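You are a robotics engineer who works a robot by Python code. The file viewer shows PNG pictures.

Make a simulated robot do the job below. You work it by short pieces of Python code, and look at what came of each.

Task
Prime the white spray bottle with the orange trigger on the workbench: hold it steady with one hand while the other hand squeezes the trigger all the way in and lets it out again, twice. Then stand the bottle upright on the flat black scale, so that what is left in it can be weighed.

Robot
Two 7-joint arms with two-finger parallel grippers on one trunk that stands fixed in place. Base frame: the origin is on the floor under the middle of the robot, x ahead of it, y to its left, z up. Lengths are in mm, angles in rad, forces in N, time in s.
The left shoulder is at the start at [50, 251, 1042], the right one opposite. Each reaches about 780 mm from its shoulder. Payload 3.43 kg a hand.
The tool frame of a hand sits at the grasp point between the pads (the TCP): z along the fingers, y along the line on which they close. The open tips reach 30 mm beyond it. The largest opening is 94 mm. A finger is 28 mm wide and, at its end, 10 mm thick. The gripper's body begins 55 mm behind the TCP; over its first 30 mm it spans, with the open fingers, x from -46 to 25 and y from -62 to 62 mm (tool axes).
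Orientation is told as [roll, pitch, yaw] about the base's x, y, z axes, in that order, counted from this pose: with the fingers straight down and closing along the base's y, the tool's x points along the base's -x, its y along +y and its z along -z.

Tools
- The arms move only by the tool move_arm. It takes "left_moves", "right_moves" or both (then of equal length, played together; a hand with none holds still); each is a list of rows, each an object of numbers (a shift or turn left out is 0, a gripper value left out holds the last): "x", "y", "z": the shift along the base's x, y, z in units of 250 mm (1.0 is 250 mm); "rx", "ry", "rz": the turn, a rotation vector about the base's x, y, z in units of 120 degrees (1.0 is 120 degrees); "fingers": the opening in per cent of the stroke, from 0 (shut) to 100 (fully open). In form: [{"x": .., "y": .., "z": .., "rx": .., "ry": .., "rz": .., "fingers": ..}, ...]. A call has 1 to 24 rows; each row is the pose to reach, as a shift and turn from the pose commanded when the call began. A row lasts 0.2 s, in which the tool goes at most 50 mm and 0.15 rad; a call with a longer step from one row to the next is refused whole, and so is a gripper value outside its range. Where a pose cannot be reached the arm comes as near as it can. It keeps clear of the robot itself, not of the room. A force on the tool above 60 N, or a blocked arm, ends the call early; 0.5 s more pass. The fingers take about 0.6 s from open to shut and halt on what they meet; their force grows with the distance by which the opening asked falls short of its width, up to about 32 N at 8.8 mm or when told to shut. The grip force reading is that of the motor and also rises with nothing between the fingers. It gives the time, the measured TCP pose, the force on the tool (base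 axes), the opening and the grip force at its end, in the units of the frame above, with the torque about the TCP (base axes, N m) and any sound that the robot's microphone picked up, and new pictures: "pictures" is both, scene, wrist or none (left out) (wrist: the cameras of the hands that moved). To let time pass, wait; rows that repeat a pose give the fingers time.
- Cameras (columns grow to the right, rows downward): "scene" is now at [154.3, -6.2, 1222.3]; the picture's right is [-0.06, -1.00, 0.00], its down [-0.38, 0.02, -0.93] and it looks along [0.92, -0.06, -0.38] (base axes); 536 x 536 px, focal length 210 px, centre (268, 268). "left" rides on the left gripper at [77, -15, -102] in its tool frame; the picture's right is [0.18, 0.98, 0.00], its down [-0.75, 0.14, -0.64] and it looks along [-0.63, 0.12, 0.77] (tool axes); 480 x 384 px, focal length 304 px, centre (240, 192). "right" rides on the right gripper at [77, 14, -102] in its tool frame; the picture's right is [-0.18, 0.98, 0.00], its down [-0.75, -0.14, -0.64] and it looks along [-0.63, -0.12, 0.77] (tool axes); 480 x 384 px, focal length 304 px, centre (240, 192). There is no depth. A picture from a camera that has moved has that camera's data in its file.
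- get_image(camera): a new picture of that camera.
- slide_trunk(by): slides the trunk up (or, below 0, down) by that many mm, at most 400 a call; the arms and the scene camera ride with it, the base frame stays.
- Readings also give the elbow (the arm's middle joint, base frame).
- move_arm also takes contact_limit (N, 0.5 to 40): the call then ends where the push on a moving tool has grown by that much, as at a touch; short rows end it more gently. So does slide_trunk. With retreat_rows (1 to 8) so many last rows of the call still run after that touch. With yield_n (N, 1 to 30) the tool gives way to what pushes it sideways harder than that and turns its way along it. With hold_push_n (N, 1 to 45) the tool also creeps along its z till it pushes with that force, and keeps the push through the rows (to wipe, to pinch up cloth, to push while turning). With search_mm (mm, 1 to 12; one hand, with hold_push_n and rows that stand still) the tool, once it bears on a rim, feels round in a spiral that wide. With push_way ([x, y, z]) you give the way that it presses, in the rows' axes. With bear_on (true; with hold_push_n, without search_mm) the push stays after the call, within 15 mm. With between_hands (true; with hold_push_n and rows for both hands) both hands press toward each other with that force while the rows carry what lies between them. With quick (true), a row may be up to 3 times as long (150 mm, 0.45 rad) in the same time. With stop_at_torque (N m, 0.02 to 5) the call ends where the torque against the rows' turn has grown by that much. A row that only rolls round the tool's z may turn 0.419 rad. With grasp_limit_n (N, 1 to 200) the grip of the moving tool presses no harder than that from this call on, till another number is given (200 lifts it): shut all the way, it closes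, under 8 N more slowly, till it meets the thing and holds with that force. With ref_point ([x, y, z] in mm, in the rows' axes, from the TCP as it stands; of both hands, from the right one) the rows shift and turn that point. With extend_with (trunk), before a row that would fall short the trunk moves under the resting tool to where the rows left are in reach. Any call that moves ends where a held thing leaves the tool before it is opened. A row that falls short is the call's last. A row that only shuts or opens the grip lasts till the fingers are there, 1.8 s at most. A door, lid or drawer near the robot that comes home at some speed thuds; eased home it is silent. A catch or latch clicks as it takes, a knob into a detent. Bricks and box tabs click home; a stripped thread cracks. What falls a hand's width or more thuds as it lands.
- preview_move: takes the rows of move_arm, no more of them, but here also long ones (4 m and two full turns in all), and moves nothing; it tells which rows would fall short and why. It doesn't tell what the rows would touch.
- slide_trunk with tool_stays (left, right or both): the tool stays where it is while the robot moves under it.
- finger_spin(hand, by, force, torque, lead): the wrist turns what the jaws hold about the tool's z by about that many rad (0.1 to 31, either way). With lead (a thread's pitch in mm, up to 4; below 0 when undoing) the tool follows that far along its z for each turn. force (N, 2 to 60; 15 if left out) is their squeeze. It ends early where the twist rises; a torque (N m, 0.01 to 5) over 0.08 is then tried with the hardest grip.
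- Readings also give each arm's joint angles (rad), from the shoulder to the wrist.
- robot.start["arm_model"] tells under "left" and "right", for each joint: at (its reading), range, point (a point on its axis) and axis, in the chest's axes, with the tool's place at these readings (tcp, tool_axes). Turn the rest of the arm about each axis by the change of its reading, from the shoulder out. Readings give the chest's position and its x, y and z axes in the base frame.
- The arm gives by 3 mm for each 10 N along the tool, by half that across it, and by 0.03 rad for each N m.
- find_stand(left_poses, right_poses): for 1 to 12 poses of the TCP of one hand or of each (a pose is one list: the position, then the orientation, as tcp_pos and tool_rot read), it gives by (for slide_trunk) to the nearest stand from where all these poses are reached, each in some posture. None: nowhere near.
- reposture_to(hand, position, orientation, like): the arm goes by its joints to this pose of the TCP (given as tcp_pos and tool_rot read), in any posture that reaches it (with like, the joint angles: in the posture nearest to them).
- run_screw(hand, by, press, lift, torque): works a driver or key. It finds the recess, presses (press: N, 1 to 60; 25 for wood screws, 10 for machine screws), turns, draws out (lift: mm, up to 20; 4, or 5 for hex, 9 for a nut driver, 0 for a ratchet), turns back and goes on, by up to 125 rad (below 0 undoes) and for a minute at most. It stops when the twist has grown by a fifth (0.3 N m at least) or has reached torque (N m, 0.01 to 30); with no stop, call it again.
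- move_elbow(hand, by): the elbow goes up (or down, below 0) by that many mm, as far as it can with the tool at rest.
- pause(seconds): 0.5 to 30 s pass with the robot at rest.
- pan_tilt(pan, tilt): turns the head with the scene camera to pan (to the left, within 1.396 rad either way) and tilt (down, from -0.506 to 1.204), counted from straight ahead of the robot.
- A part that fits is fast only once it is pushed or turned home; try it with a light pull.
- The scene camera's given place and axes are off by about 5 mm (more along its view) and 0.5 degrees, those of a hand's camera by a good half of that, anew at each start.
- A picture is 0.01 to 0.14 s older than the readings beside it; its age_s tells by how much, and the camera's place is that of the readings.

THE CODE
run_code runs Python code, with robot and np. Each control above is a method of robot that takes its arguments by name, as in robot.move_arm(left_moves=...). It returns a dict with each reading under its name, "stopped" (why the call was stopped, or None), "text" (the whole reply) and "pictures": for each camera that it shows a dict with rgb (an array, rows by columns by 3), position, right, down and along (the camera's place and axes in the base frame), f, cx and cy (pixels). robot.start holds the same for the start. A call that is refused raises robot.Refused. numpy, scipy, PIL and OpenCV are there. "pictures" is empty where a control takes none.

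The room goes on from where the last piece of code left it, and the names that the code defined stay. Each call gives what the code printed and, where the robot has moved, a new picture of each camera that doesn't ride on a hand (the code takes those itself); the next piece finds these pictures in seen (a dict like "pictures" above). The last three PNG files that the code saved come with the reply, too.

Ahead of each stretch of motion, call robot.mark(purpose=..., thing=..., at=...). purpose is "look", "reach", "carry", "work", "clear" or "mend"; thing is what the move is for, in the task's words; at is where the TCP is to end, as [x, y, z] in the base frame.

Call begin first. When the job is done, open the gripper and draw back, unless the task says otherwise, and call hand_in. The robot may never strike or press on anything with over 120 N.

Request:
begin()

```text
The code runs in /workdir/runs/start0.
time: 0.0
left_tcp_pos: [364.6, 172.5, 1265.8]
left_tool_rot: [-0.002, -0.002, 0.001]
left_force: [0.2, -0.1, -0.5]
left_ft_torque: [0.01, 0.02, 0.0]
left_finger_gap: 93.9
left_gripper_force: 0.0
left_joint angles: [2.834, 0.243, -2.306, 1.056, -0.431, 2.011, -2.541]
left_elbow: [149.3, 308.2, 1316.5]
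right_tcp_pos: [430.9, -176.9, 1238.1]
right_tool_rot: [0.0, -0.003, -0.001]
right_force: [0.4, 0.7, -0.4]
right_ft_torque: [-0.03, 0.03, 0.01]
right_finger_gap: 94.4
right_gripper_force: 0.1
right_joint angles: [2.618, 0.206, -2.217, 0.867, -0.593, 2.011, -2.602]
right_elbow: [209.1, -293.5, 1290.1]
trunk travel left (down, up): [-257.0, 175.0]
chest position: [-0.1, 0.5, 1041.3]
chest axes: [[1.0, 0.0, 0.0], [0.0, 1.0, 0.0], [0.0, 0.0, 1.0]]
head pan, tilt: [-0.065, 0.387]
at 0 s; pictures: scene
```

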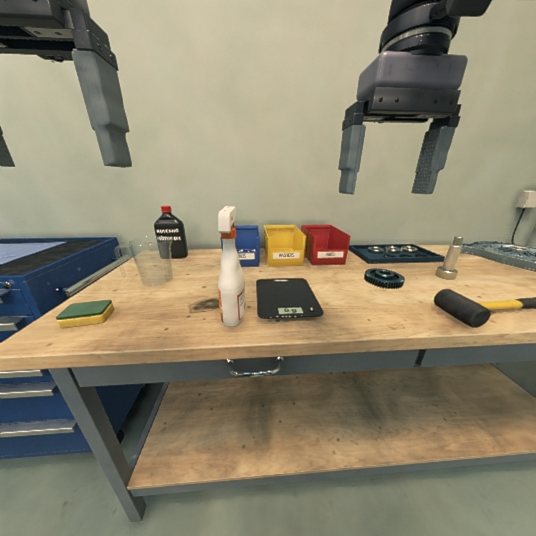

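```python
from PIL import Image
import json
print(robot.start.keys())
print(robot.start['text'])
print(robot.start['arm_model'])
p=robot.start['pictures']['scene']
print({k:v for k,v in p.items() if k!='rgb'})
def crop(p,box,name,s=4):
    im=Image.fromarray(p['rgb']).crop(box)
    im=im.resize((im.width*s,im.height*s),Image.LANCZOS)
    im.save(name)
crop(p,(170,190,340,345),'a.png',6)
for c in ['left','right']:
    r=robot.get_image(camera=c)
    q=r['pictures'][c]
    print({k:v for k,v in q.items() if k!='rgb'})
    Image.fromarray(q['rgb']).resize((960,768),Image.LANCZOS).save(c+'.png')
```

```text
dict_keys(['stopped', 'text', 'time', 'left_tcp_pos', 'left_tool_rot', 'left_force', 'left_ft_torque', 'left_finger_gap', 'left_gripper_force', 'left_joint angles', 'left_elbow', 'right_tcp_pos', 'right_tool_rot', 'right_force', 'right_ft_torque', 'right_finger_gap', 'right_gripper_force', 'right_joint angles', 'right_elbow', 'trunk travel left (down, up)', 'chest position', 'chest axes', 'head pan, tilt', 'pictures', 'arm_model'])
time: 0.0
left_tcp_pos: [364.6, 172.5, 1265.8]
left_tool_rot: [-0.002, -0.002, 0.001]
left_force: [0.2, -0.1, -0.5]
left_ft_torque: [0.01, 0.02, 0.0]
left_finger_gap: 93.9
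left_gripper_force: 0.0
left_joint angles: [2.834, 0.243, -2.306, 1.056, -0.431, 2.011, -2.541]
left_elbow: [149.3, 308.2, 1316.5]
right_tcp_pos: [430.9, -176.9, 1238.1]
right_tool_rot: [0.0, -0.003, -0.001]
right_force: [0.4, 0.7, -0.4]
right_ft_torque: [-0.03, 0.03, 0.01]
right_finger_gap: 94.4
right_gripper_force: 0.1
right_joint angles: [2.618, 0.206, -2.217, 0.867, -0.593, 2.011, -2.602]
right_elbow: [209.1, -293.5, 1290.1]
trunk travel left (down, up): [-257.0, 175.0]
chest position: [-0.1, 0.5, 1041.3]
chest axes: [[1.0, 0.0, 0.0], [0.0, 1.0, 0.0], [0.0, 0.0, 1.0]]
head pan, tilt: [-0.065, 0.387]
{'left': {'at': [2.83354, 0.24173, -2.30488, 1.05523, -0.4304, 2.00992, -2.54137], 'range': [[-1.15192, 2.96706], [-0.40143, 2.56563], [-2.56563, 2.56563], [0.03491, 2.51327], [-2.86234, 2.86234], [-2.00713, 2.00713], [-3.00197, 3.00197]], 'point': [[50.0, 186.7, 0.0], [50.0, 251.1, 0.0], [76.3, 272.5, 82.6], [151.5, 308.0, 274.7], [218.6, 272.3, 330.4], [365.0, 172.6, 414.0], [365.1, 172.5, 359.0]], 'axis': [[0.0, -1.0, 0.0], [-0.9529, 0.0, 0.3032], [-0.2944, -0.2394, -0.9252], [0.6589, 0.6504, -0.3779], [-0.7474, 0.5092, -0.4268], [0.5633, 0.8263, -0.0006], [-0.0012, 0.0015, 1.0]], 'slides': [False, False, False, False, False, False, False], 'tcp': [365.2, 172.3, 224.0], 'tool_axes': [[-1.0, -0.0019, -0.0012], [-0.0018, 1.0, -0.0015], [0.0012, -0.0015, -1.0]]}, 'right': {'at': [2.61852, 0.20612, -2.21674, 0.86795, -0.59359, 2.00992, -2.60176], 'range': [[-1.15192, 2.96706], [-0.40143, 2.56563], [-2.56563, 2.56563], [0.03491, 2.51327], [-2.86234, 2.86234], [-2.00713, 2.00713], [-3.00197, 3.00197]], 'point': [[50.0, -186.7, 0.0], [50.0, -251.1, 0.0], [93.7, -269.4, 75.7], [207.6, -296.4, 249.2], [278.8, -266.9, 303.5], [430.8, -176.0, 387.1], [430.9, -176.0, 332.1]], 'axis':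 [[0.0, -1.0, 0.0], [0.8663, 0.0, -0.4996], [0.489, -0.2047, 0.8479], [-0.6302, 0.5891, 0.5057], [0.7762, 0.4641, 0.4268], [-0.5131, 0.8583, -0.0001], [0.0016, 0.0008, -1.0]], 'slides': [False, False, False, False, False, False, False], 'tcp': [431.1, -175.9, 197.1], 'tool_axes': [[-1.0, 0.0011, -0.0016], [0.0011, 1.0, 0.0008], [0.0016, 0.0008, -1.0]]}}
{'position': array([ 154.3,   -6.2, 1222.3]), 'right': array([-0.0641, -0.9979,  0.    ]), 'down': array([-0.3778,  0.0243, -0.9256]), 'along': array([ 0.9237, -0.0593, -0.3786]), 'f': 210.5, 'cx': 268.0, 'cy': 268.0, 'age_s': 0.04}
{'position': array([ 288.1,  157.2, 1367.8]), 'right': array([-0.1864,  0.9825, -0.0013]), 'down': array([0.7522, 0.1436, 0.6431]), 'along': array([ 0.632 ,  0.1189, -0.7658]), 'f': 304.4, 'cx': 240.0, 'cy': 192.0, 'age_s': 0.027}
{'position': array([ 352.1, -161.1, 1341.1]), 'right': array([1.851e-01, 9.827e-01, 2.000e-04]), 'down': array([ 0.7532, -0.142 ,  0.6423]), 'along': array([ 0.6311, -0.1188, -0.7665]), 'f': 304.4, 'cx': 240.0, 'cy': 192.0, 'age_s': 0.03}
at 0 s; pictures: a.png, left.png, right.png
```

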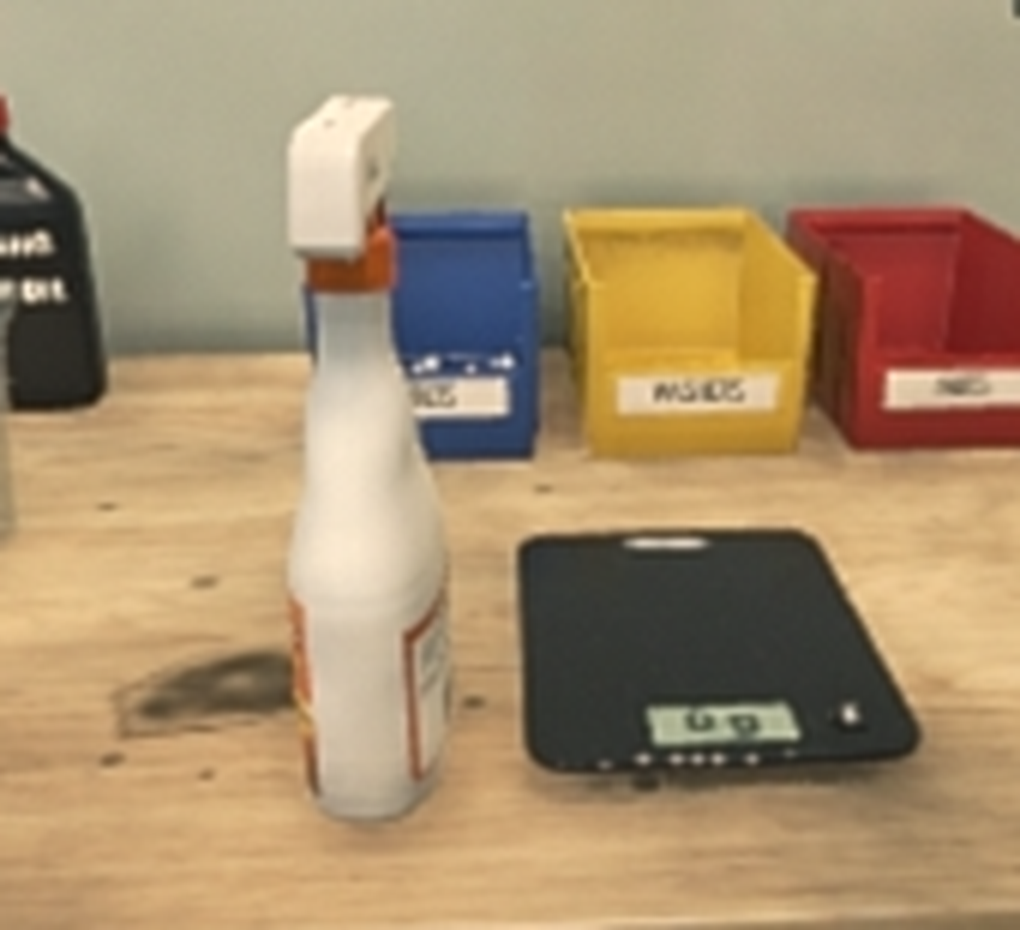

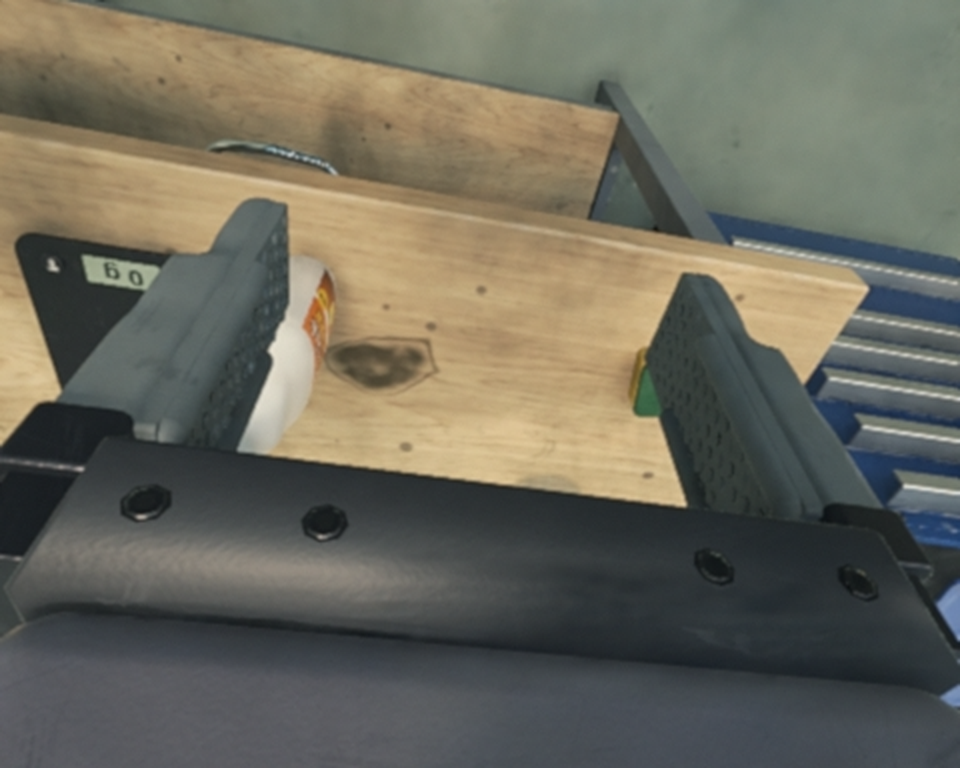

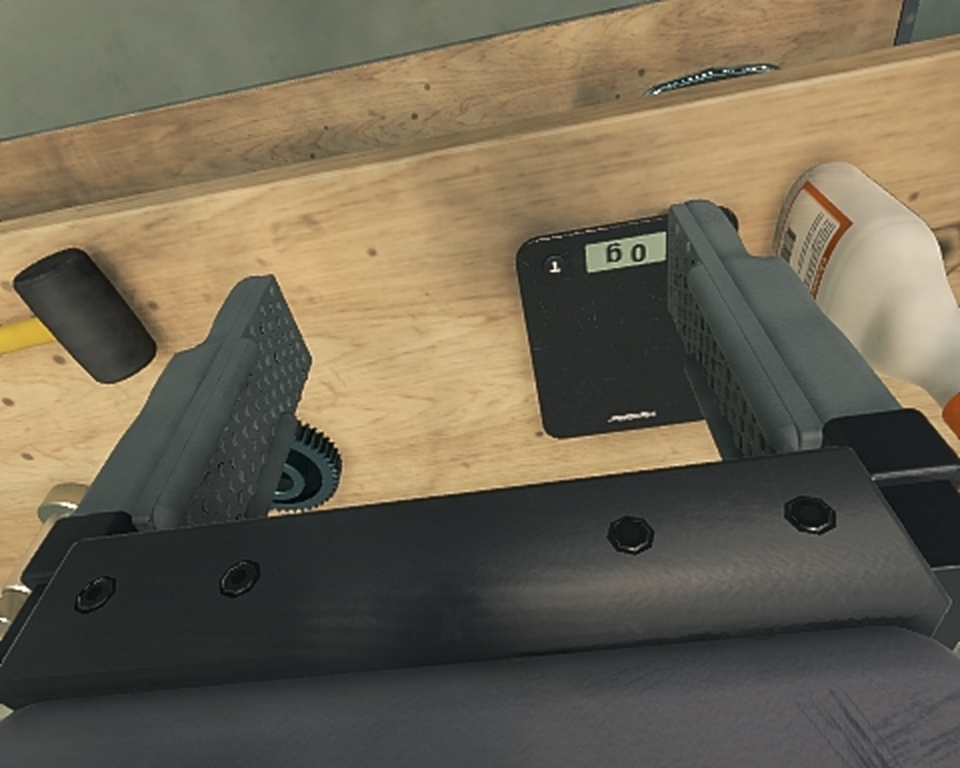

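```python
S0=robot.get_image(camera='scene')['pictures']['scene']
L0=robot.get_image(camera='left')['pictures']['left']
R0=robot.get_image(camera='right')['pictures']['right']
def ray(p,u,v):
    d=np.array(p['along'])+np.array(p['right'])*(u-p['cx'])/p['f']+np.array(p['down'])*(v-p['cy'])/p['f']
    return np.array(p['position'],float),d/np.linalg.norm(d)
def tri(*obs):
    A=np.zeros((3,3));b=np.zeros(3);rs=[]
    for p,u,v in obs:
        o,d=ray(p,u,v);M=np.eye(3)-np.outer(d,d);A+=M;b+=M@o;rs.append((o,M))
    x=np.linalg.solve(A,b)
    return x.round(1),[round(float(np.linalg.norm(M@(x-o))),1) for o,M in rs]
def onz(p,u,v,z):
    o,d=ray(p,u,v);return (o+d*(z-o[2])/d[2]).round(1)
def proj(p,X):
    d=np.array(X,float)-np.array(p['position']);z=d@p['along']
    return np.array([p['cx']+p['f']*(d@p['right'])/z,p['cy']+p['f']*(d@p['down'])/z])
sc=lambda x,y:(S0,170+x/6,190+y/6)
print('T',tri(sc(850,713),(R0,555/2,266/2),(L0,54/2,264/2)))
print('logo',tri(sc(665,543),(R0,632/2,416/2)))
print('dot',tri(sc(203,581),(L0,406/2,447/2)))
print('dot',tri(sc(111,760),(L0,481/2,290/2)))
print('disp corner',tri(sc(803,741),(R0,584/2,245/2),(L0,82/2,255/2)))
def avg(cam,n=8):
    ps=[robot.get_image(camera=cam)['pictures'][cam] for i in range(n)]
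    p=dict(ps[-1]);p['rgb']=np.mean([q['rgb'].astype(float) for q in ps],0).round().astype(np.uint8);return p
crop(S0,(205,200,260,260),'a.png',16)
crop(S0,(195,255,270,335),'b.png',12)
crop(R0,(360,60,480,240),'c.png',6)
```

```text
T (array([ 593.9, -144.1,  924.3]), [4.1, 4.7, 3.7])
logo (array([760.8, -90. , 926.7]), [4.1, 4.1])
dot (array([774.4, 164.6, 905.9]), [2.6, 2.6])
dot (array([570.5, 181.8, 921.4]), [30.3, 30.3])
disp corner (array([ 582.4, -121.2,  920.4]), [3.3, 4.2, 3.4])
at 0 s; pictures: a.png, b.png, c.png
```

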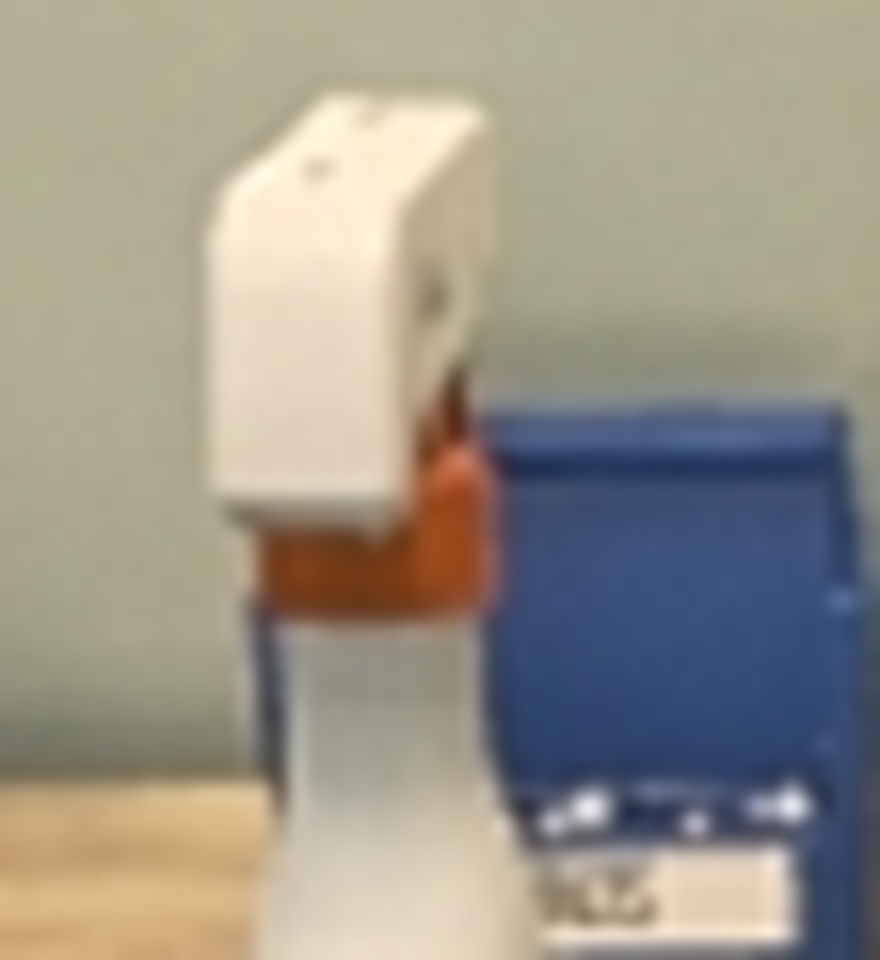

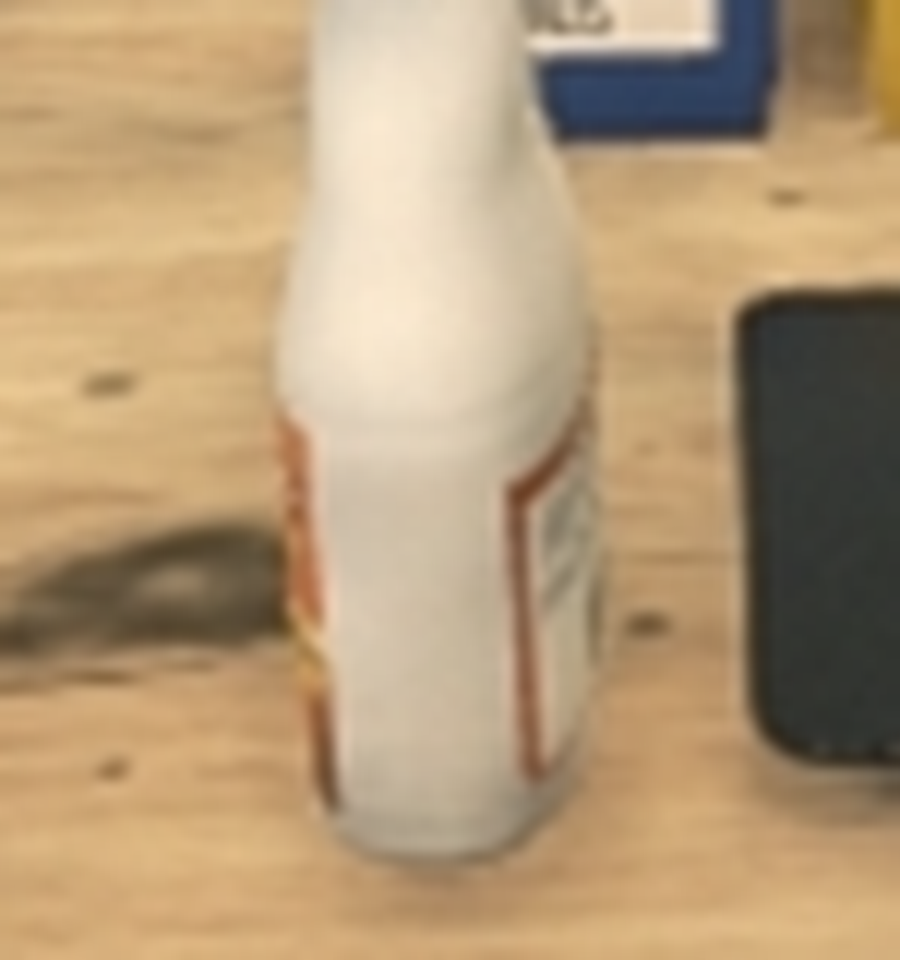

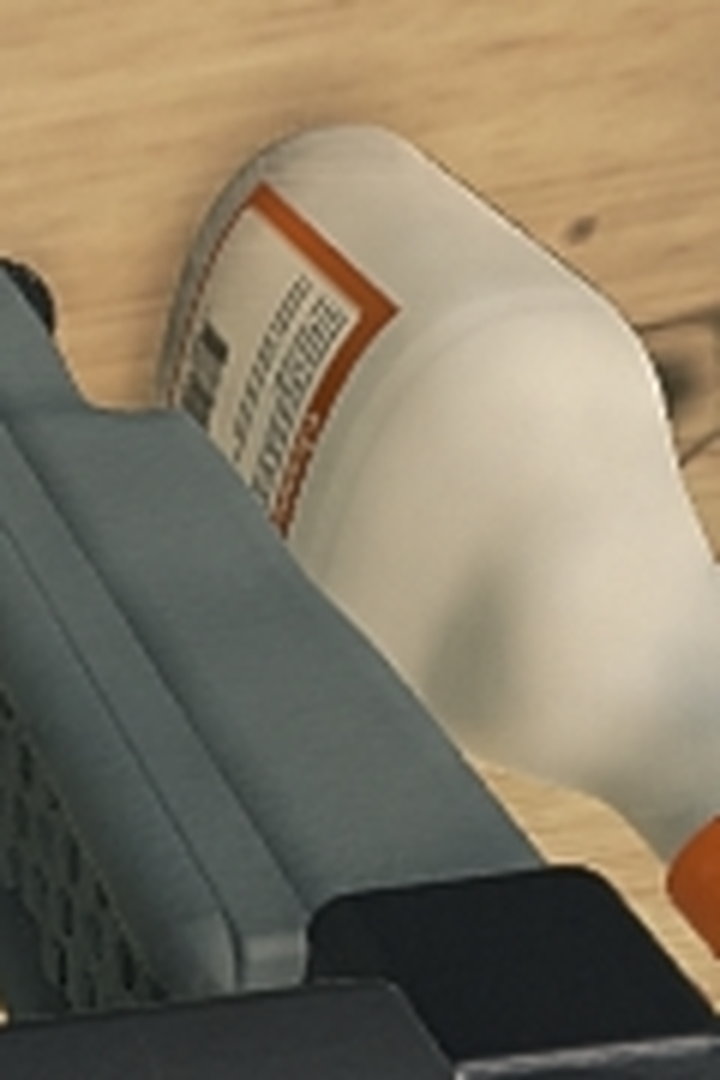

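```python
sb=lambda x,y:(S0,195+x/12,255+y/12)
sa=lambda x,y:(S0,205+x/16,200+y/16)
rc=lambda x,y:(R0,360+x/6,60+y/6)
print('label top',tri(sb(505,485),rc(400,310)))
print('label bot',tri(sb(530,785),rc(263,180)))
print('dot',tri(sc(111,760),(L0,431/2,326/2),rc(582,230)))
print('dot',tri(sc(206,774),(L0,386/2,307/2)))
for z in (900,905,910):
    print(z,'base near',onz(*sb(430,858),z),onz(*rc(340,122),z),onz(*rc(158,390),z),onz(L0,312/2,256/2,z))
def onx(p,u,v,x):
    o,d=ray(p,u,v);return (o+d*(x-o[0])/d[0]).round(1)
for x in (560,580,600):
    print(x,'collar',onx(*sa(255,590),x),onx(*sa(500,590),x),onx(*rc(668,880),x))
    print('head',onx(*sa(210,495),x-35),onx(*sa(405,495),x-35),onx(*sa(210,220),x-35),onx(*sa(400,220),x-35),onx(*sa(320,95),x+40),onx(*sa(485,105),x+40))
    print('body',onx(*sb(278,380),x),onx(*sb(597,380),x))
for pt in [(520,535),(810,530),(925,755),(530,772)]:
    print(onz(*sc(*pt),922))
print('edge',onz(S0,268,350,905),onz(S0,0,360,905),onz(S0,535,335,905))
print('cup',onz(S0,156,282,905),'sponge',onz(S0,86,320,905),'mallet',onz(S0,460,315,905),'gear',onz(S0,384,281,905),'bins',onz(S0,250,266,905))
```

```text
label top (array([555. ,  33.6, 994.9]), [1.6, 1.6])
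label bot (array([552.8,  32. , 931.4]), [1.9, 1.9])
dot (array([622.8, 164. , 881.5]), [17.3, 9.1, 24.5])
dot (array([599.9, 126.8, 904.5]), [3.2, 3.2])
900 base near [575.   56.5 900. ] [555.6  60.6 900. ] [621.4  25.9 900. ] [560.9  62.5 900. ]
905 base near [568.5  55.5 905. ] [553.3  58.1 905. ] [618.4  23.8 905. ] [558.   63.5 905. ]
910 base near [562.   54.5 910. ] [551.   55.6 910. ] [615.3  21.7 910. ] [555.1  64.5 910. ]
560 collar [ 560.    59.2 1123.6] [ 560.    29.7 1123.2] [ 560.    -1.3 1151.9]
head [ 525.    57.5 1142.8] [ 525.    36.4 1142.5] [ 525.    54.9 1172.2] [ 525.    34.9 1172. ] [ 600.    52.2 1177.4] [ 600.    31.6 1176. ]
body [ 560.    74.1 1015.9] [ 560.    17.8 1014. ]
580 collar [ 580.    62.4 1118.8] [ 580.    31.5 1118.3] [ 580.    14.1 1133.7]
head [ 545.    61.  1138.5] [ 545.    38.7 1138.2] [ 545.    58.2 1169.5] [ 545.    37.2 1169.3] [ 620.    54.8 1175.3] [ 620.    33.3 1173.9]
body [ 580.    78.  1005.7] [ 580.    19.  1003.7]
600 collar [ 600.    65.6 1113.9] [ 600.    33.3 1113.4] [ 600.    29.5 1115.5]
head [ 565.    64.4 1134.2] [ 565.    41.  1133.9] [ 565.    61.5 1166.8] [ 565.    39.4 1166.6] [ 640.    57.5 1173.3] [ 640.    35.  1171.8]
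body [600.   82.  995.5] [600.   20.2 993.5]
[791.2  -9.2 922. ]
[ 787.3 -171.6  922. ]
[ 572.8 -169.4  922. ]
[571.6 -10.  922. ]
edge [487.6 -27.6 905. ] [494.7 488.8 905. ] [ 494.7 -627.1  905. ]
cup [826.6 335.  905. ] sponge [617.1 416.8 905. ] mallet [ 577.7 -528.9  905. ] gear [ 784.2 -448.7  905. ] bins [954.6  15.9 905. ]
at 0 s; pictures: none, as the robot has not moved
```

```python
from scipy.spatial.transform import Rotation as Rot, Slerp
from scipy.optimize import least_squares
R00=np.diag([-1.,1,-1])
def Rof(rpy): return Rot.from_euler('xyz',rpy).as_matrix()@R00
def rpyof(R): return Rot.from_matrix(R@R00.T).as_euler('xyz')
def frame(z,x):
    z=np.array(z,float);z/=np.linalg.norm(z);x=np.array(x,float);x-=z*(x@z);x/=np.linalg.norm(x)
    return np.column_stack([x,np.cross(z,x),z])
AM=robot.start['arm_model']
def fk(h,q,chest=np.array([0,0,1041.3])):
    m=AM[h];R=np.eye(3);t=np.zeros(3);pts=[]
    for i in range(7):
        a=np.array(m['axis'][i]);a/=np.linalg.norm(a);p=np.array(m['point'][i])
        pts.append(R@p+t+chest)
        Ri=Rot.from_rotvec(a*(q[i]-m['at'][i])).as_matrix()
        t=t+R@(p-Ri@p);R=R@Ri
    return R@np.array(m['tcp'])+t+chest,R@np.array(m['tool_axes']).T,pts
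def ik(h,P,R,q0,w=2.0):
    rg=np.array(AM[h]['range']);q0=np.clip(q0,rg[:,0]+1e-3,rg[:,1]-1e-3)
    def f(q):
        p,r,_=fk(h,q);return np.r_[p-P,200*Rot.from_matrix(r@R.T).as_rotvec(),w*(q-q0)]
    s=least_squares(f,q0,bounds=(rg[:,0],rg[:,1]));return s.x,np.linalg.norm(s.fun[:6])
def row(dp,rv,f=None):
    r=dict(x=dp[0]/250,y=dp[1]/250,z=dp[2]/250,rx=rv[0]/(2*np.pi/3),ry=rv[1]/(2*np.pi/3),rz=rv[2]/(2*np.pi/3))
    r={k:float(v) for k,v in r.items()}
    if f is not None:r['fingers']=float(f)
    return r
st=robot.start
def dirv(yaw,pitch): 
    y,p=np.radians([yaw,pitch]);return np.array([np.cos(y)*np.cos(p),np.sin(y)*np.cos(p),-np.sin(p)])
opts=[('left','sq camup',[600,50,1135],frame(dirv(-93,0),[0,0,1])),
('left','sq camdn',[600,50,1135],frame(dirv(-93,0),[0,0,-1])),
('right','sq camup',[600,50,1135],frame(dirv(87,0),[0,0,1])),
('right','sq camdn',[600,50,1135],frame(dirv(87,0),[0,0,-1])),
('right','hold camup',[585,52,970],frame(dirv(-3,10),[0,0,1])),
('right','hold camdn',[585,52,975],frame(dirv(-3,20),[0,0,-1])),
('left','hold camup',[585,52,970],frame(dirv(-3,10),[0,0,1])),
('left','hold camdn',[585,52,975],frame(dirv(-3,20),[0,0,-1]))]
for h,n,P,R in opts:
    P0=np.array(st[h+'_tcp_pos']);Ra=Rof(st[h+'_tool_rot']);rv=Rot.from_matrix(R@Ra.T).as_rotvec()
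    q=np.array(st[h+'_joint angles']);mx=0
    for s in np.linspace(0,1,16)[1:]:
        q,e=ik(h,P0+(np.array(P)-P0)*s,Rot.from_rotvec(rv*s).as_matrix()@Ra,q);mx=max(mx,e)
    print(h,n,q.round(2),round(e,1),round(mx,1),'elbow',fk(h,q)[2][3].round())
    print('   ',robot.preview_move(**{h+'_moves':[row((np.array(P)-P0)*s,rv*s) for s in np.linspace(0,1,9)[1:]]})['text'])
```

```text
left sq camup [ 1.9   0.26 -2.11  0.65  0.54  1.32 -1.57] 0.0 4.2 elbow [ 330.  310. 1125.]
    left hand would fall short: row 2, 3, 4 (row 2: joint 3, 6 at its end (1 is at the shoulder); short by 37.0 mm and 0.244 rad; another posture of the arm reaches the last pose; with extend_with the robot looks for a place from which the rows are in reach)
left sq camdn [ 1.62  0.65 -1.38  1.67 -1.57  0.16 -3.  ] 131.1 131.1 elbow [ 299.  415. 1057.]
    left hand would fall short: row 6, 7, 8 (row 6: joint 7 at its end (1 is at the shoulder); short by 36.0 mm and 0.262 rad; another posture of the arm reaches the last pose; with extend_with the robot looks for a place from which the rows are in reach)
right sq camup [ 1.75 -0.18 -1.91  0.03  0.34  1.37 -1.4 ] 19.7 19.7 elbow [ 336. -179. 1086.]
    right hand would fall short: row 1, 2, 3, 4, 5 (row 1: joint 3, 6 at its end (1 is at the shoulder); short by 10.0 mm and 0.07 rad; another posture of the arm reaches the last pose; with extend_with the robot looks for a place from which the rows are in reach)
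right sq camdn [ 1.7   0.4  -1.49  1.49 -1.57  0.08 -3.  ] 94.6 94.6 elbow [ 329. -350. 1078.]
    right hand would fall short: row 6, 7, 8 (row 6: joint 7 at its end (1 is at the shoulder); short by 29.0 mm and 0.192 rad; another posture of the arm reaches the last pose; with extend_with the robot looks for a place from which the rows are in reach)
right hold camup [ 2.47 -0.4  -2.57  1.84 -2.59  0.99 -3.  ] 120.3 120.3 elbow [ 231. -125. 1242.]
    right hand would fall short: row 2, 3, 4, 5, 6, 7, 8 (row 2: joint 6, 7 at its end (1 is at the shoulder); short by 8.0 mm and 0.07 rad; another posture of the arm reaches the last pose; with extend_with the robot looks for a place from which the rows are in reach)
right hold camdn [ 2.3  -0.4  -2.48  1.4  -1.99  0.91 -0.96] 0.0 0.0 elbow [ 262. -124. 1208.]
    every row is in reach
left hold camup [ 2.07  0.15 -2.29  1.79  0.4  -1.2  -0.93] 0.0 0.1 elbow [ 316.  280. 1173.]
    left hand would fall short: row 6 (row 6: joint 3 at its end (1 is at the shoulder); short by 48.0 mm and 0.384 rad; another posture of the arm reaches the last pose; with extend_with the robot looks for a place from which the rows are in reach)
left hold camdn [ 2.36 -0.07 -2.54  1.76 -2.42  0.84 -0.77] 0.0 0.0 elbow [ 271.  220. 1239.]
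    every row is in reach
at 0 s; pictures: scene
```

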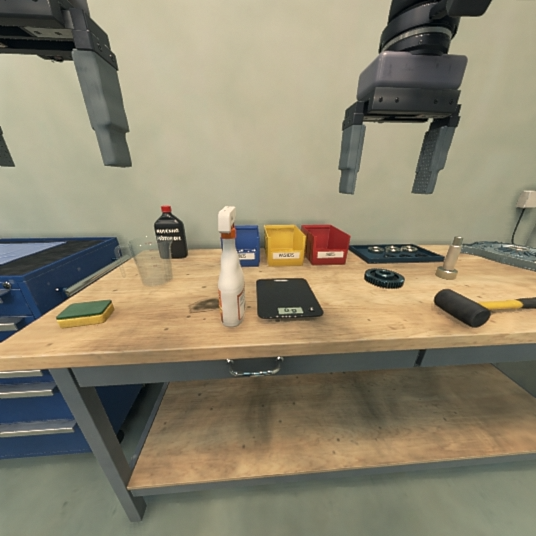

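```python
cmd={h:(np.array(st[h+'_tcp_pos'],float),Rof(st[h+'_tool_rot'])) for h in ('left','right')}
def ease(n,a=0.2):
    t=(np.arange(n)+0.5)/n;v=np.minimum(1,np.minimum(t,1-t)/a);s=np.cumsum(v);return s/s[-1]
def bez(pts,s):
    pts=[np.array(p,float) for p in pts]
    while len(pts)>1: pts=[a+(b-a)*s for a,b in zip(pts,pts[1:])]
    return pts[0]
def path(h,P,R,n,via=(),rvia=()):
    P0,Ra=cmd[h];rv=Rot.from_matrix(R@Ra.T).as_rotvec()
    return [(bez([P0,*via,P],s),Rot.from_rotvec(bez([np.zeros(3),*rvia,rv],s)).as_matrix()@Ra) for s in ease(n)]
def rows(h,poses,f=None):
    P0,Ra=cmd[h]
    if f is None or np.isscalar(f): f=[f]*len(poses)
    return [row(P-P0,Rot.from_matrix(R@Ra.T).as_rotvec(),ff) for (P,R),ff in zip(poses,f)]
G=np.array([[x,y,z] for x in(-14,14) for y in(-68,-47,47,68) for z in(30,0,-30,-55)]+[[x,y,z] for x in(-46,25) for y in(-62,0,62) for z in(-55,-85,-130)]+[[x,y,z] for x in(55,102) for y in(-38,38) for z in(-80,-128)],float)
def clear(poses,lo=np.array([545,18,900]),hi=np.array([670,85,1178])):
    m=1e9
    for P,R in poses:
        X=G@R.T+P;m=min(m,np.linalg.norm(np.maximum(0,np.maximum(lo-X,X-hi)),axis=1).min())
    return round(m,1)
def steps(h,poses):
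    ps=[cmd[h]]+poses
    return round(max(np.linalg.norm(b[0]-a[0]) for a,b in zip(ps,ps[1:])),1),round(max(Rot.from_matrix(b[1]@a[1].T).magnitude() for a,b in zip(ps,ps[1:])),3)
RL=frame(dirv(-88,0),[0,0,1]);PL=np.array([600,145,1145.])
rvL=Rot.from_matrix(RL@cmd['left'][1].T).as_rotvec();print(rvL)
for via,rvia in [([[520,190,1190]],[]),([[540,190,1170]],[rvL*0.3]),([[560,190,1190]],[rvL*0.3]),([[520,190,1190]],[np.array([0,-0.7,-0.5])]),([[520,190,1190]],[np.array([-0.2,-0.8,-0.6])]),([[520,190,1190]],[np.array([0,0,1.])]),([[520,190,1190]],[np.array([0,0,-1.])])]:
    ps=path('left',PL,RL,22,via,rvia)
    print(via,rvia,clear(ps),steps('left',ps),robot.preview_move(left_moves=rows('left',ps))['text'])
RR=frame(dirv(-3,25),[0,0,-1]);PR=np.array([485,58,1000.])
for via in [[],[[430,0,1080]],[[440,-30,1060]]]:
    ps=path('right',PR,RR,22,via)
    print(via,clear(ps),steps('right',ps),robot.preview_move(right_moves=rows('right',ps))['text'])
```

```text
[-1.23535275  1.19416055  1.23169212]
[[520, 190, 1190]] [] 28.4 (np.float64(18.4), 0.12) left hand would fall short: row 5, 6, 7, 8, 9, 10, 11, 12, 13, 14, 15, 16 (row 5: joint 3, 6 at its end (1 is at the shoulder); short by 10.0 mm and 0.07 rad; another posture of the arm reaches the last pose; with extend_with the robot looks for a place from which the rows are in reach)
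[[540, 190, 1170]] [array([-0.37060582,  0.35824817,  0.36950764])] 19.6 (np.float64(20.7), 0.155) left hand would fall short: row 7, 8, 9, 10, 11, 12, 13, 14, 15, 16, 17, 18, 19 (row 7: joint 3, 6 at its end (1 is at the shoulder); short by 20.0 mm and 0.105 rad; another posture of the arm reaches the last pose; with extend_with the robot looks for a place from which the rows are in reach)
[[560, 190, 1190]] [array([-0.37060582,  0.35824817,  0.36950764])] 23.0 (np.float64(21.5), 0.155) left hand would fall short: row 5, 6, 7, 8, 9, 10, 11, 12, 13, 14, 15, 16, 17, 18, 19, 20, 21, 22 (row 5: joint 3, 6 at its end (1 is at the shoulder); short by 11.0 mm and 0.035 rad; another posture of the arm reaches the last pose; with extend_with the robot looks for a place from which the rows are in reach)
[[520, 190, 1190]] [array([ 0. , -0.7, -0.5])] 14.7 (np.float64(18.4), 0.268) left hand would fall short: row 14, 15, 16, 17, 18, 19, 20 (row 14: joint 6 at its end (1 is at the shoulder); short by 4.0 mm and 0.052 rad; another posture of the arm reaches the last pose; with extend_with the robot looks for a place from which the rows are in reach)
[[520, 190, 1190]] [array([-0.2, -0.8, -0.6])] 18.2 (np.float64(18.4), 0.27) left hand would fall short: row 15, 16, 17, 18, 19 (row 15: joint 6 at its end (1 is at the shoulder); short by 3.0 mm and 0.035 rad; another posture of the arm reaches the last pose; with extend_with the robot looks for a place from which the rows are in reach)
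[[520, 190, 1190]] [array([0., 0., 1.])] 25.1 (np.float64(18.4), 0.169) left hand would fall short: row 12, 13, 14, 15, 16 (row 12: joint 3, 6 at its end (1 is at the shoulder); short by 9.0 mm and 0.052 rad; another posture of the arm reaches the last pose; with extend_with the robot looks for a place from which the rows are in reach)
[[520, 190, 1190]] [array([ 0.,  0., -1.])] 8.8 (np.float64(18.4), 0.263) left hand would fall short: row 7, 8, 9, 10, 11, 12, 13, 14, 15, 16, 17, 18, 19, 20, 21, 22 (row 7: joint 6, 7 at its end (1 is at the shoulder); short by 5.0 mm and 0.017 rad; another posture of the arm reaches the last pose; with extend_with the robot looks for a place from which the rows are in reach)
[] 28.2 (np.float64(19.2), 0.064) every row is in reach
[[430, 0, 1080]] 30.5 (np.float64(24.8), 0.064) every row is in reach
[[440, -30, 1060]] 30.1 (np.float64(24.3), 0.064) every row is in reach
at 0 s; pictures: scene
```

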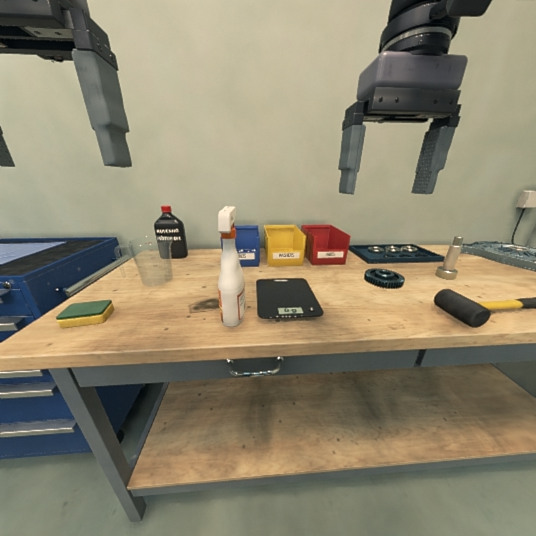

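```python
def jpath(h,q0,q1,P,R,n,bulge=np.zeros(3)):
    P0,Ra=cmd[h];p0,r0,_=fk(h,q0);p1,r1,_=fk(h,q1)
    e0=Rot.from_matrix(Ra@r0.T).as_rotvec();e1=Rot.from_matrix(R@r1.T).as_rotvec();out=[]
    for s in ease(n):
        p,r,_=fk(h,q0+(q1-q0)*s)
        out.append((p+(1-s)*(P0-p0)+s*(P-p1)+4*s*(1-s)*np.array(bulge),Rot.from_rotvec((1-s)*e0+s*e1).as_matrix()@r))
    return out
q0=np.array(st['left_joint angles'])
RL=frame(dirv(-84,0),[0,0,1]);PL=np.array([596,145,1145.])
for seed in ([1.9,0.5,-2.0,0.5,0.5,1.4,-1.57],[1.7,0.5,-1.5,0.5,0.0,1.4,-1.57]):
    q1,e=ik('left',PL,RL,np.array(seed));print(q1.round(2),e)
    for b in ([0,0,0],[-15,0,0],[-20,15,-10]):
        ps=jpath('left',q0,q1,PL,RL,20,b)
        print(b,clear(ps),steps('left',ps),robot.preview_move(left_moves=rows('left',ps))['text'])
    print([p.round().tolist() for p,_ in ps[::2]])
```

```text
[ 1.98  0.56 -2.07  0.92  0.44  1.19 -1.57] 0.030761090225150854
[0, 0, 0] 0.0 (np.float64(20.5), 0.154) every row is in reach
[-15, 0, 0] 0.0 (np.float64(22.7), 0.154) every row is in reach
[-20, 15, -10] 0.8 (np.float64(22.2), 0.154) every row is in reach
[[366.0, 172.0, 1264.0], [375.0, 165.0, 1250.0], [391.0, 153.0, 1228.0], [411.0, 140.0, 1210.0], [433.0, 129.0, 1197.0], [460.0, 122.0, 1186.0], [493.0, 121.0, 1177.0], [531.0, 126.0, 1167.0], [571.0, 136.0, 1155.0], [593.0, 144.0, 1146.0]]
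[ 1.77  0.6  -1.57  0.92 -0.02  1.15 -1.37] 0.03358989495557864
[0, 0, 0] 0.0 (np.float64(20.5), 0.16) every row is in reach
[-15, 0, 0] 0.0 (np.float64(22.7), 0.16) every row is in reach
[-20, 15, -10] 0.0 (np.float64(22.0), 0.16) every row is in reach
[[366.0, 171.0, 1264.0], [377.0, 163.0, 1249.0], [396.0, 146.0, 1225.0], [416.0, 130.0, 1206.0], [438.0, 117.0, 1191.0], [465.0, 110.0, 1181.0], [496.0, 110.0, 1173.0], [533.0, 118.0, 1165.0], [572.0, 133.0, 1154.0], [593.0, 143.0, 1146.0]]
at 0 s; pictures: scene
```

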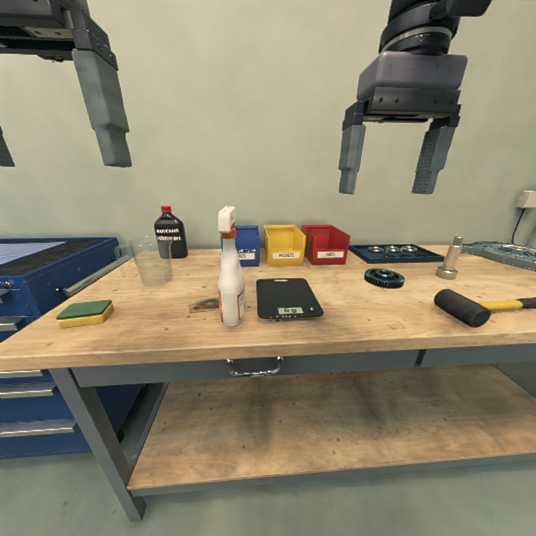

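```python
q1,e=ik('left',PL,RL,np.array([1.9,0.5,-2.0,0.5,0.5,1.4,-1.57]))
pr=path('right',PR,RR,21,[[440,-30,1070]])
for b in ([-10,35,0],[-10,45,0],[-20,45,-5]):
    pl=jpath('left',q0,q1,PL,RL,21,b)
    dmin=min(np.linalg.norm((G@a[1].T+a[0])[:,None]-(G@c[1].T+c[0])[None],axis=2).min() for a,c in zip(pl,pr))
    print(b,clear(pl),clear(pr),round(dmin),steps('left',pl),robot.preview_move(left_moves=rows('left',pl),right_moves=rows('right',pr))['text'])
print(min((G@R.T+P)[:,2].min() for P,R in pr))
seq=pr[2::3]+[(np.array([585,52,975.]),RR),(np.array([590,45,1020.]),RR),(np.array([680,-90,1020.]),RR),(np.array([680,-90,990.]),RR),(np.array([580,-90,1020.]),RR)]
print(robot.preview_move(right_moves=rows('right',seq))['text'])
```

```text
[-10, 35, 0] 13.4 30.1 53 (np.float64(20.0), 0.147) every row is in reach
[-10, 45, 0] 20.1 30.1 56 (np.float64(19.9), 0.147) every row is in reach
[-20, 45, -5] 18.8 30.1 52 (np.float64(21.2), 0.147) every row is in reach
941.3660666615176
right hand would fall short: row 7 (row 7: the arm would meet the robot's body; short by 6.0 mm and 0.035 rad; another posture of the arm reaches the last pose; with extend_with the robot looks for a place from which the rows are in reach)
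at 0 s; pictures: scene
```

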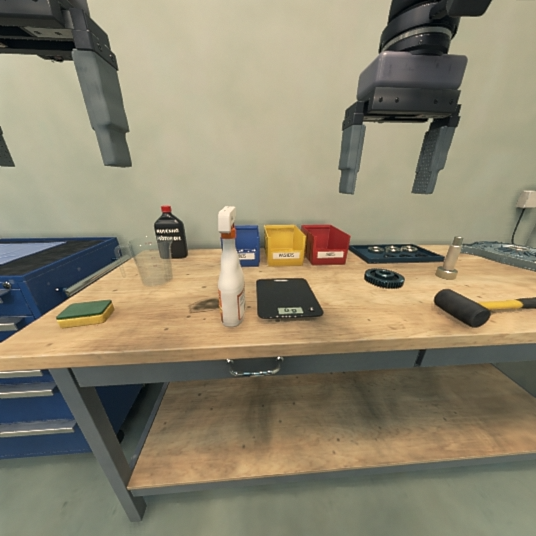

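```python
PR=np.array([492,55,1000.])
pr=path('right',PR,RR,21,[[450,-80,1045]])
pl=jpath('left',q0,q1,PL,RL,21,[-10,48,0])
dmin=min(np.linalg.norm((G@a[1].T+a[0])[:,None]-(G@c[1].T+c[0])[None],axis=2).min() for a,c in zip(pl,pr))
t=robot.preview_move(left_moves=rows('left',pl),right_moves=rows('right',pr))['text'];print(dmin,clear(pl),clear(pr),t)
def go(left=None,right=None,fl=None,fr=None,**k):
    a={}
    if left is not None:a['left_moves']=rows('left',left,fl)
    if right is not None:a['right_moves']=rows('right',right,fr)
    r=robot.move_arm(**a,**k)
    for h,ps in(('left',left),('right',right)):
        if ps is not None:
            cmd[h]=ps[-1] if not r['stopped'] else (np.array(r[h+'_tcp_pos'],float),Rof(r[h+'_tool_rot']))
    print(r['text']);return r
def show(p,name,s=2): Image.fromarray(p['rgb']).resize((p['rgb'].shape[1]*s,p['rgb'].shape[0]*s),Image.LANCZOS).save(name)
if 'every row' in t:
    robot.mark(purpose='reach',thing='white spray bottle',at=PR.tolist())
    r=go(pl,pr,100,100)
    L1=robot.get_image(camera='left')['pictures']['left'];R1=robot.get_image(camera='right')['pictures']['right']
    show(L1,'left.png');show(R1,'right.png')
```

```text
68.68548395950043 22.1 21.3 every row is in reach
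time: 4.9
left_tcp_pos: [596.2, 144.0, 1144.6]
left_tool_rot: [2.89, 1.568, -1.718]
left_force: [1.3, -0.6, 0.3]
left_ft_torque: [0.0, -0.04, 0.0]
left_finger_gap: 93.9
left_gripper_force: 0.2
left_joint angles: [1.969, 0.559, -2.056, 0.913, 0.424, 1.194, -1.566]
left_elbow: [296.7, 394.0, 1136.0]
right_tcp_pos: [493.4, 55.4, 1001.2]
right_tool_rot: [0.003, -1.131, -0.057]
right_force: [-0.1, 0.4, 1.1]
right_ft_torque: [-0.03, 0.02, 0.03]
right_finger_gap: 94.4
right_gripper_force: 0.0
right_joint angles: [2.339, -0.208, -2.114, 1.691, -1.988, 1.227, -1.042]
right_elbow: [265.9, -170.0, 1234.0]
left joints allow a turn about the tool's z of: [1.571, -4.712]
right joints allow a turn about the tool's z of: [4.712, -0.349]
trunk travel left (down, up): [-257.0, 175.0]
chest position: [-0.1, 0.5, 1041.6]
chest axes: [[1.0, 0.0, 0.0], [0.0, 1.0, 0.0], [0.0, 0.0, 1.0]]
head pan, tilt: [-0.065, 0.387]
at 5 s; pictures: scene, left.png, right.png
```

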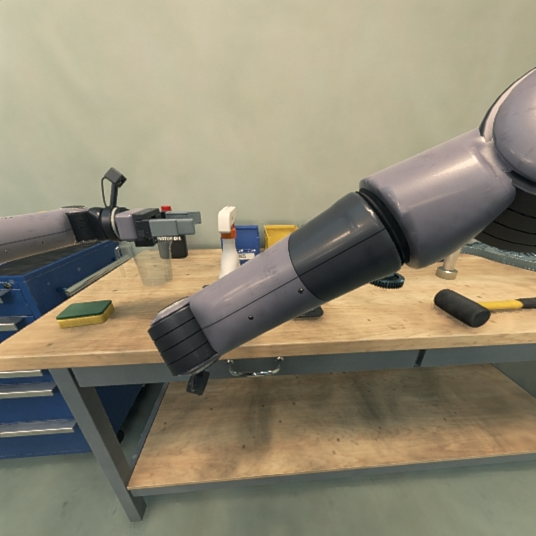

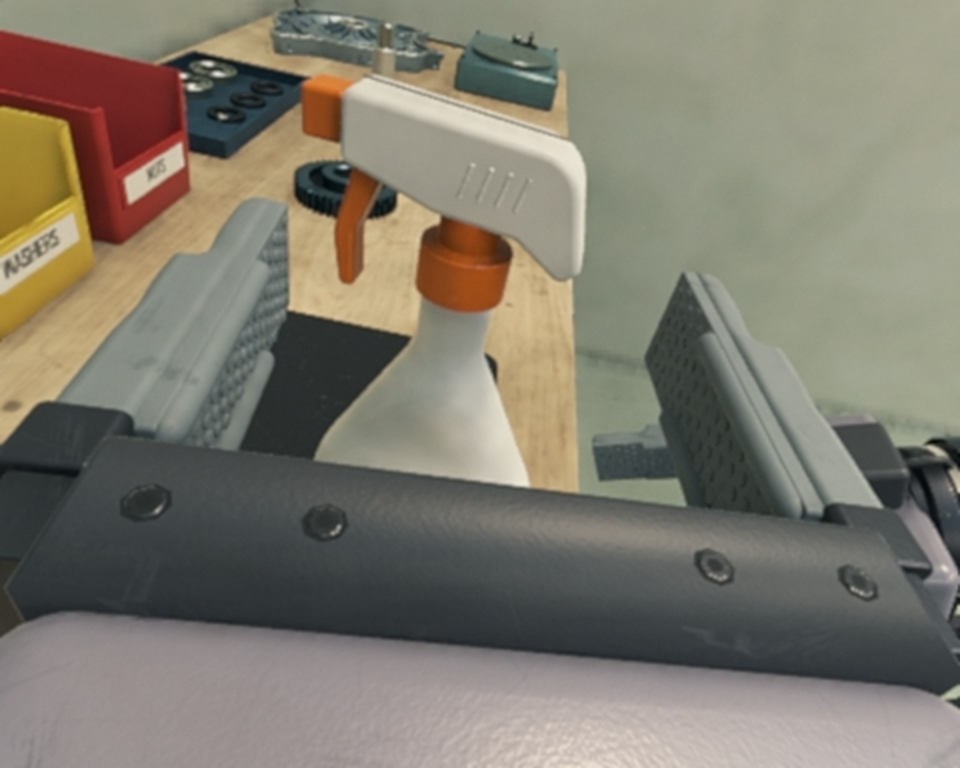

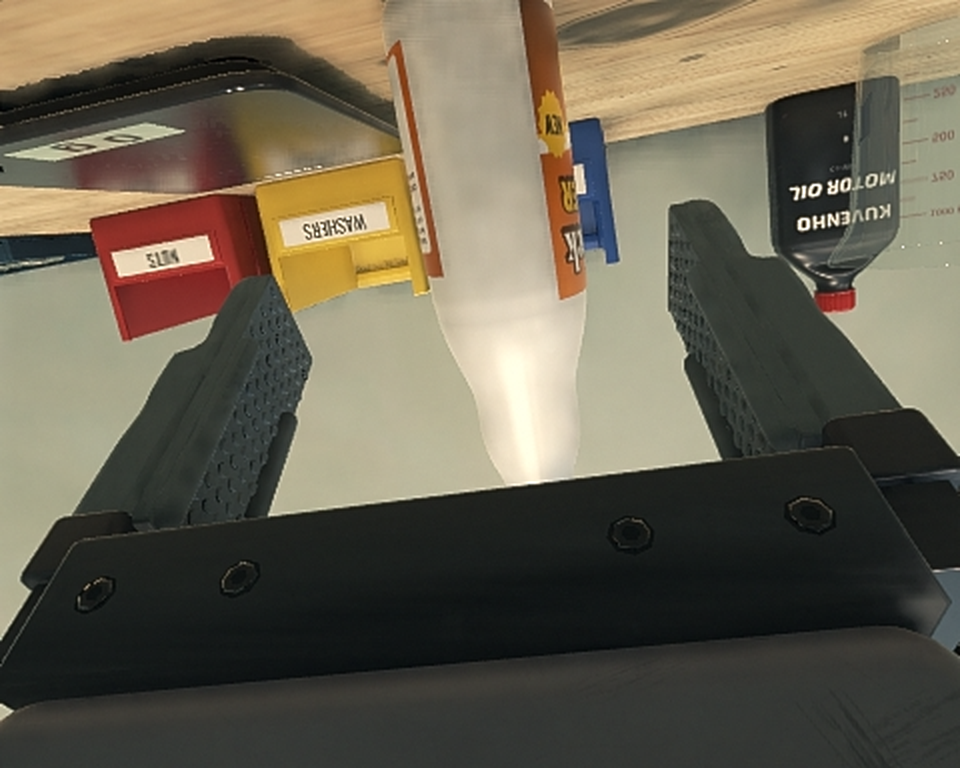

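```python
import cv2
def rect(p,O,U,V,ur,vr,name,s=6,g=10):
    us=np.arange(ur[0],ur[1],1/s);vs=np.arange(vr[1],vr[0],-1/s)
    X=np.array(O,float)+us[None,:,None]*np.array(U,float)+vs[:,None,None]*np.array(V,float)-np.array(p['position'])
    z=X@p['along'];mu=p['cx']+p['f']*(X@p['right'])/z-0.5;mv=p['cy']+p['f']*(X@p['down'])/z-0.5
    im=cv2.remap(p['rgb'],mu.astype('f4'),mv.astype('f4'),cv2.INTER_CUBIC);o=im.copy()
    for u in range(int(np.ceil(ur[0]/g)*g),int(ur[1]),g):
        c=int((u-ur[0])*s);cv2.line(o,(c,0),(c,im.shape[0]),(0,255,255),1)
    for v in range(int(np.ceil(vr[0]/g)*g),int(vr[1]),g):
        c=int((vr[1]-v)*s);cv2.line(o,(0,c),(im.shape[1],c),(0,255,255),1)
    im=cv2.addWeighted(im,0.65,o,0.35,0)
    for u in range(int(np.ceil(ur[0]/g)*g),int(ur[1]),g): cv2.putText(im,str(u),(int((u-ur[0])*s)+1,12),0,0.38,(0,0,255),1)
    for v in range(int(np.ceil(vr[0]/g)*g),int(vr[1]),g): cv2.putText(im,str(v),(1,int((vr[1]-v)*s)-2),0,0.38,(0,0,255),1)
    if name: Image.fromarray(im).save(name)
    return im
L1=avg('left',5);R1=avg('right',5)
print(L1['position'],R1['position'])
print('label top',tri(sb(505,485),rc(400,310),(R1,443/2,275/2)),tri(rc(400,310),(R1,443/2,275/2)))
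print('label bot',tri(sb(530,785),rc(263,180),(R1,400/2,40/2)),tri(rc(263,180),(R1,400/2,40/2)))
print('collar',tri(sa(378,530),(L1,463/2,268/2)))
print('head back low left',tri(sa(212,497),(L1,578/2,272/2)))
print('head front top left',tri(sa(322,97),(L1,343/2,93/2)))
rect(L1,[0,50,0],[1,0,0],[0,0,1],(520,690),(1000,1190),'a.png',5)
rect(R1,[590,0,0],[0,1,0],[0,0,1],(-20,120),(890,1090),'b.png',5)
crop(L1,(140,25,310,175),'c.png',6)
```

```text
[ 601.4  246.8 1223.3] [366.7  78.8 975.7]
label top (array([560.5,  36.7, 989.2]), [3.4, 2.9, 2.3]) (array([559.2,  37.8, 987.3]), [1.6, 1.6])
label bot (array([560.3,  36.3, 921.4]), [5.1, 3.5, 3.3]) (array([558.9,  37.6, 918.8]), [1.8, 1.8])
collar (array([ 608.3,   51. , 1117.8]), [2.3, 2.3])
head back low left (array([ 570.4,   65.6, 1132. ]), [0.9, 0.9])
head front top left (array([ 651.8,   59.3, 1169.8]), [2.1, 2.1])
at 5 s; pictures: a.png, b.png, c.png
```

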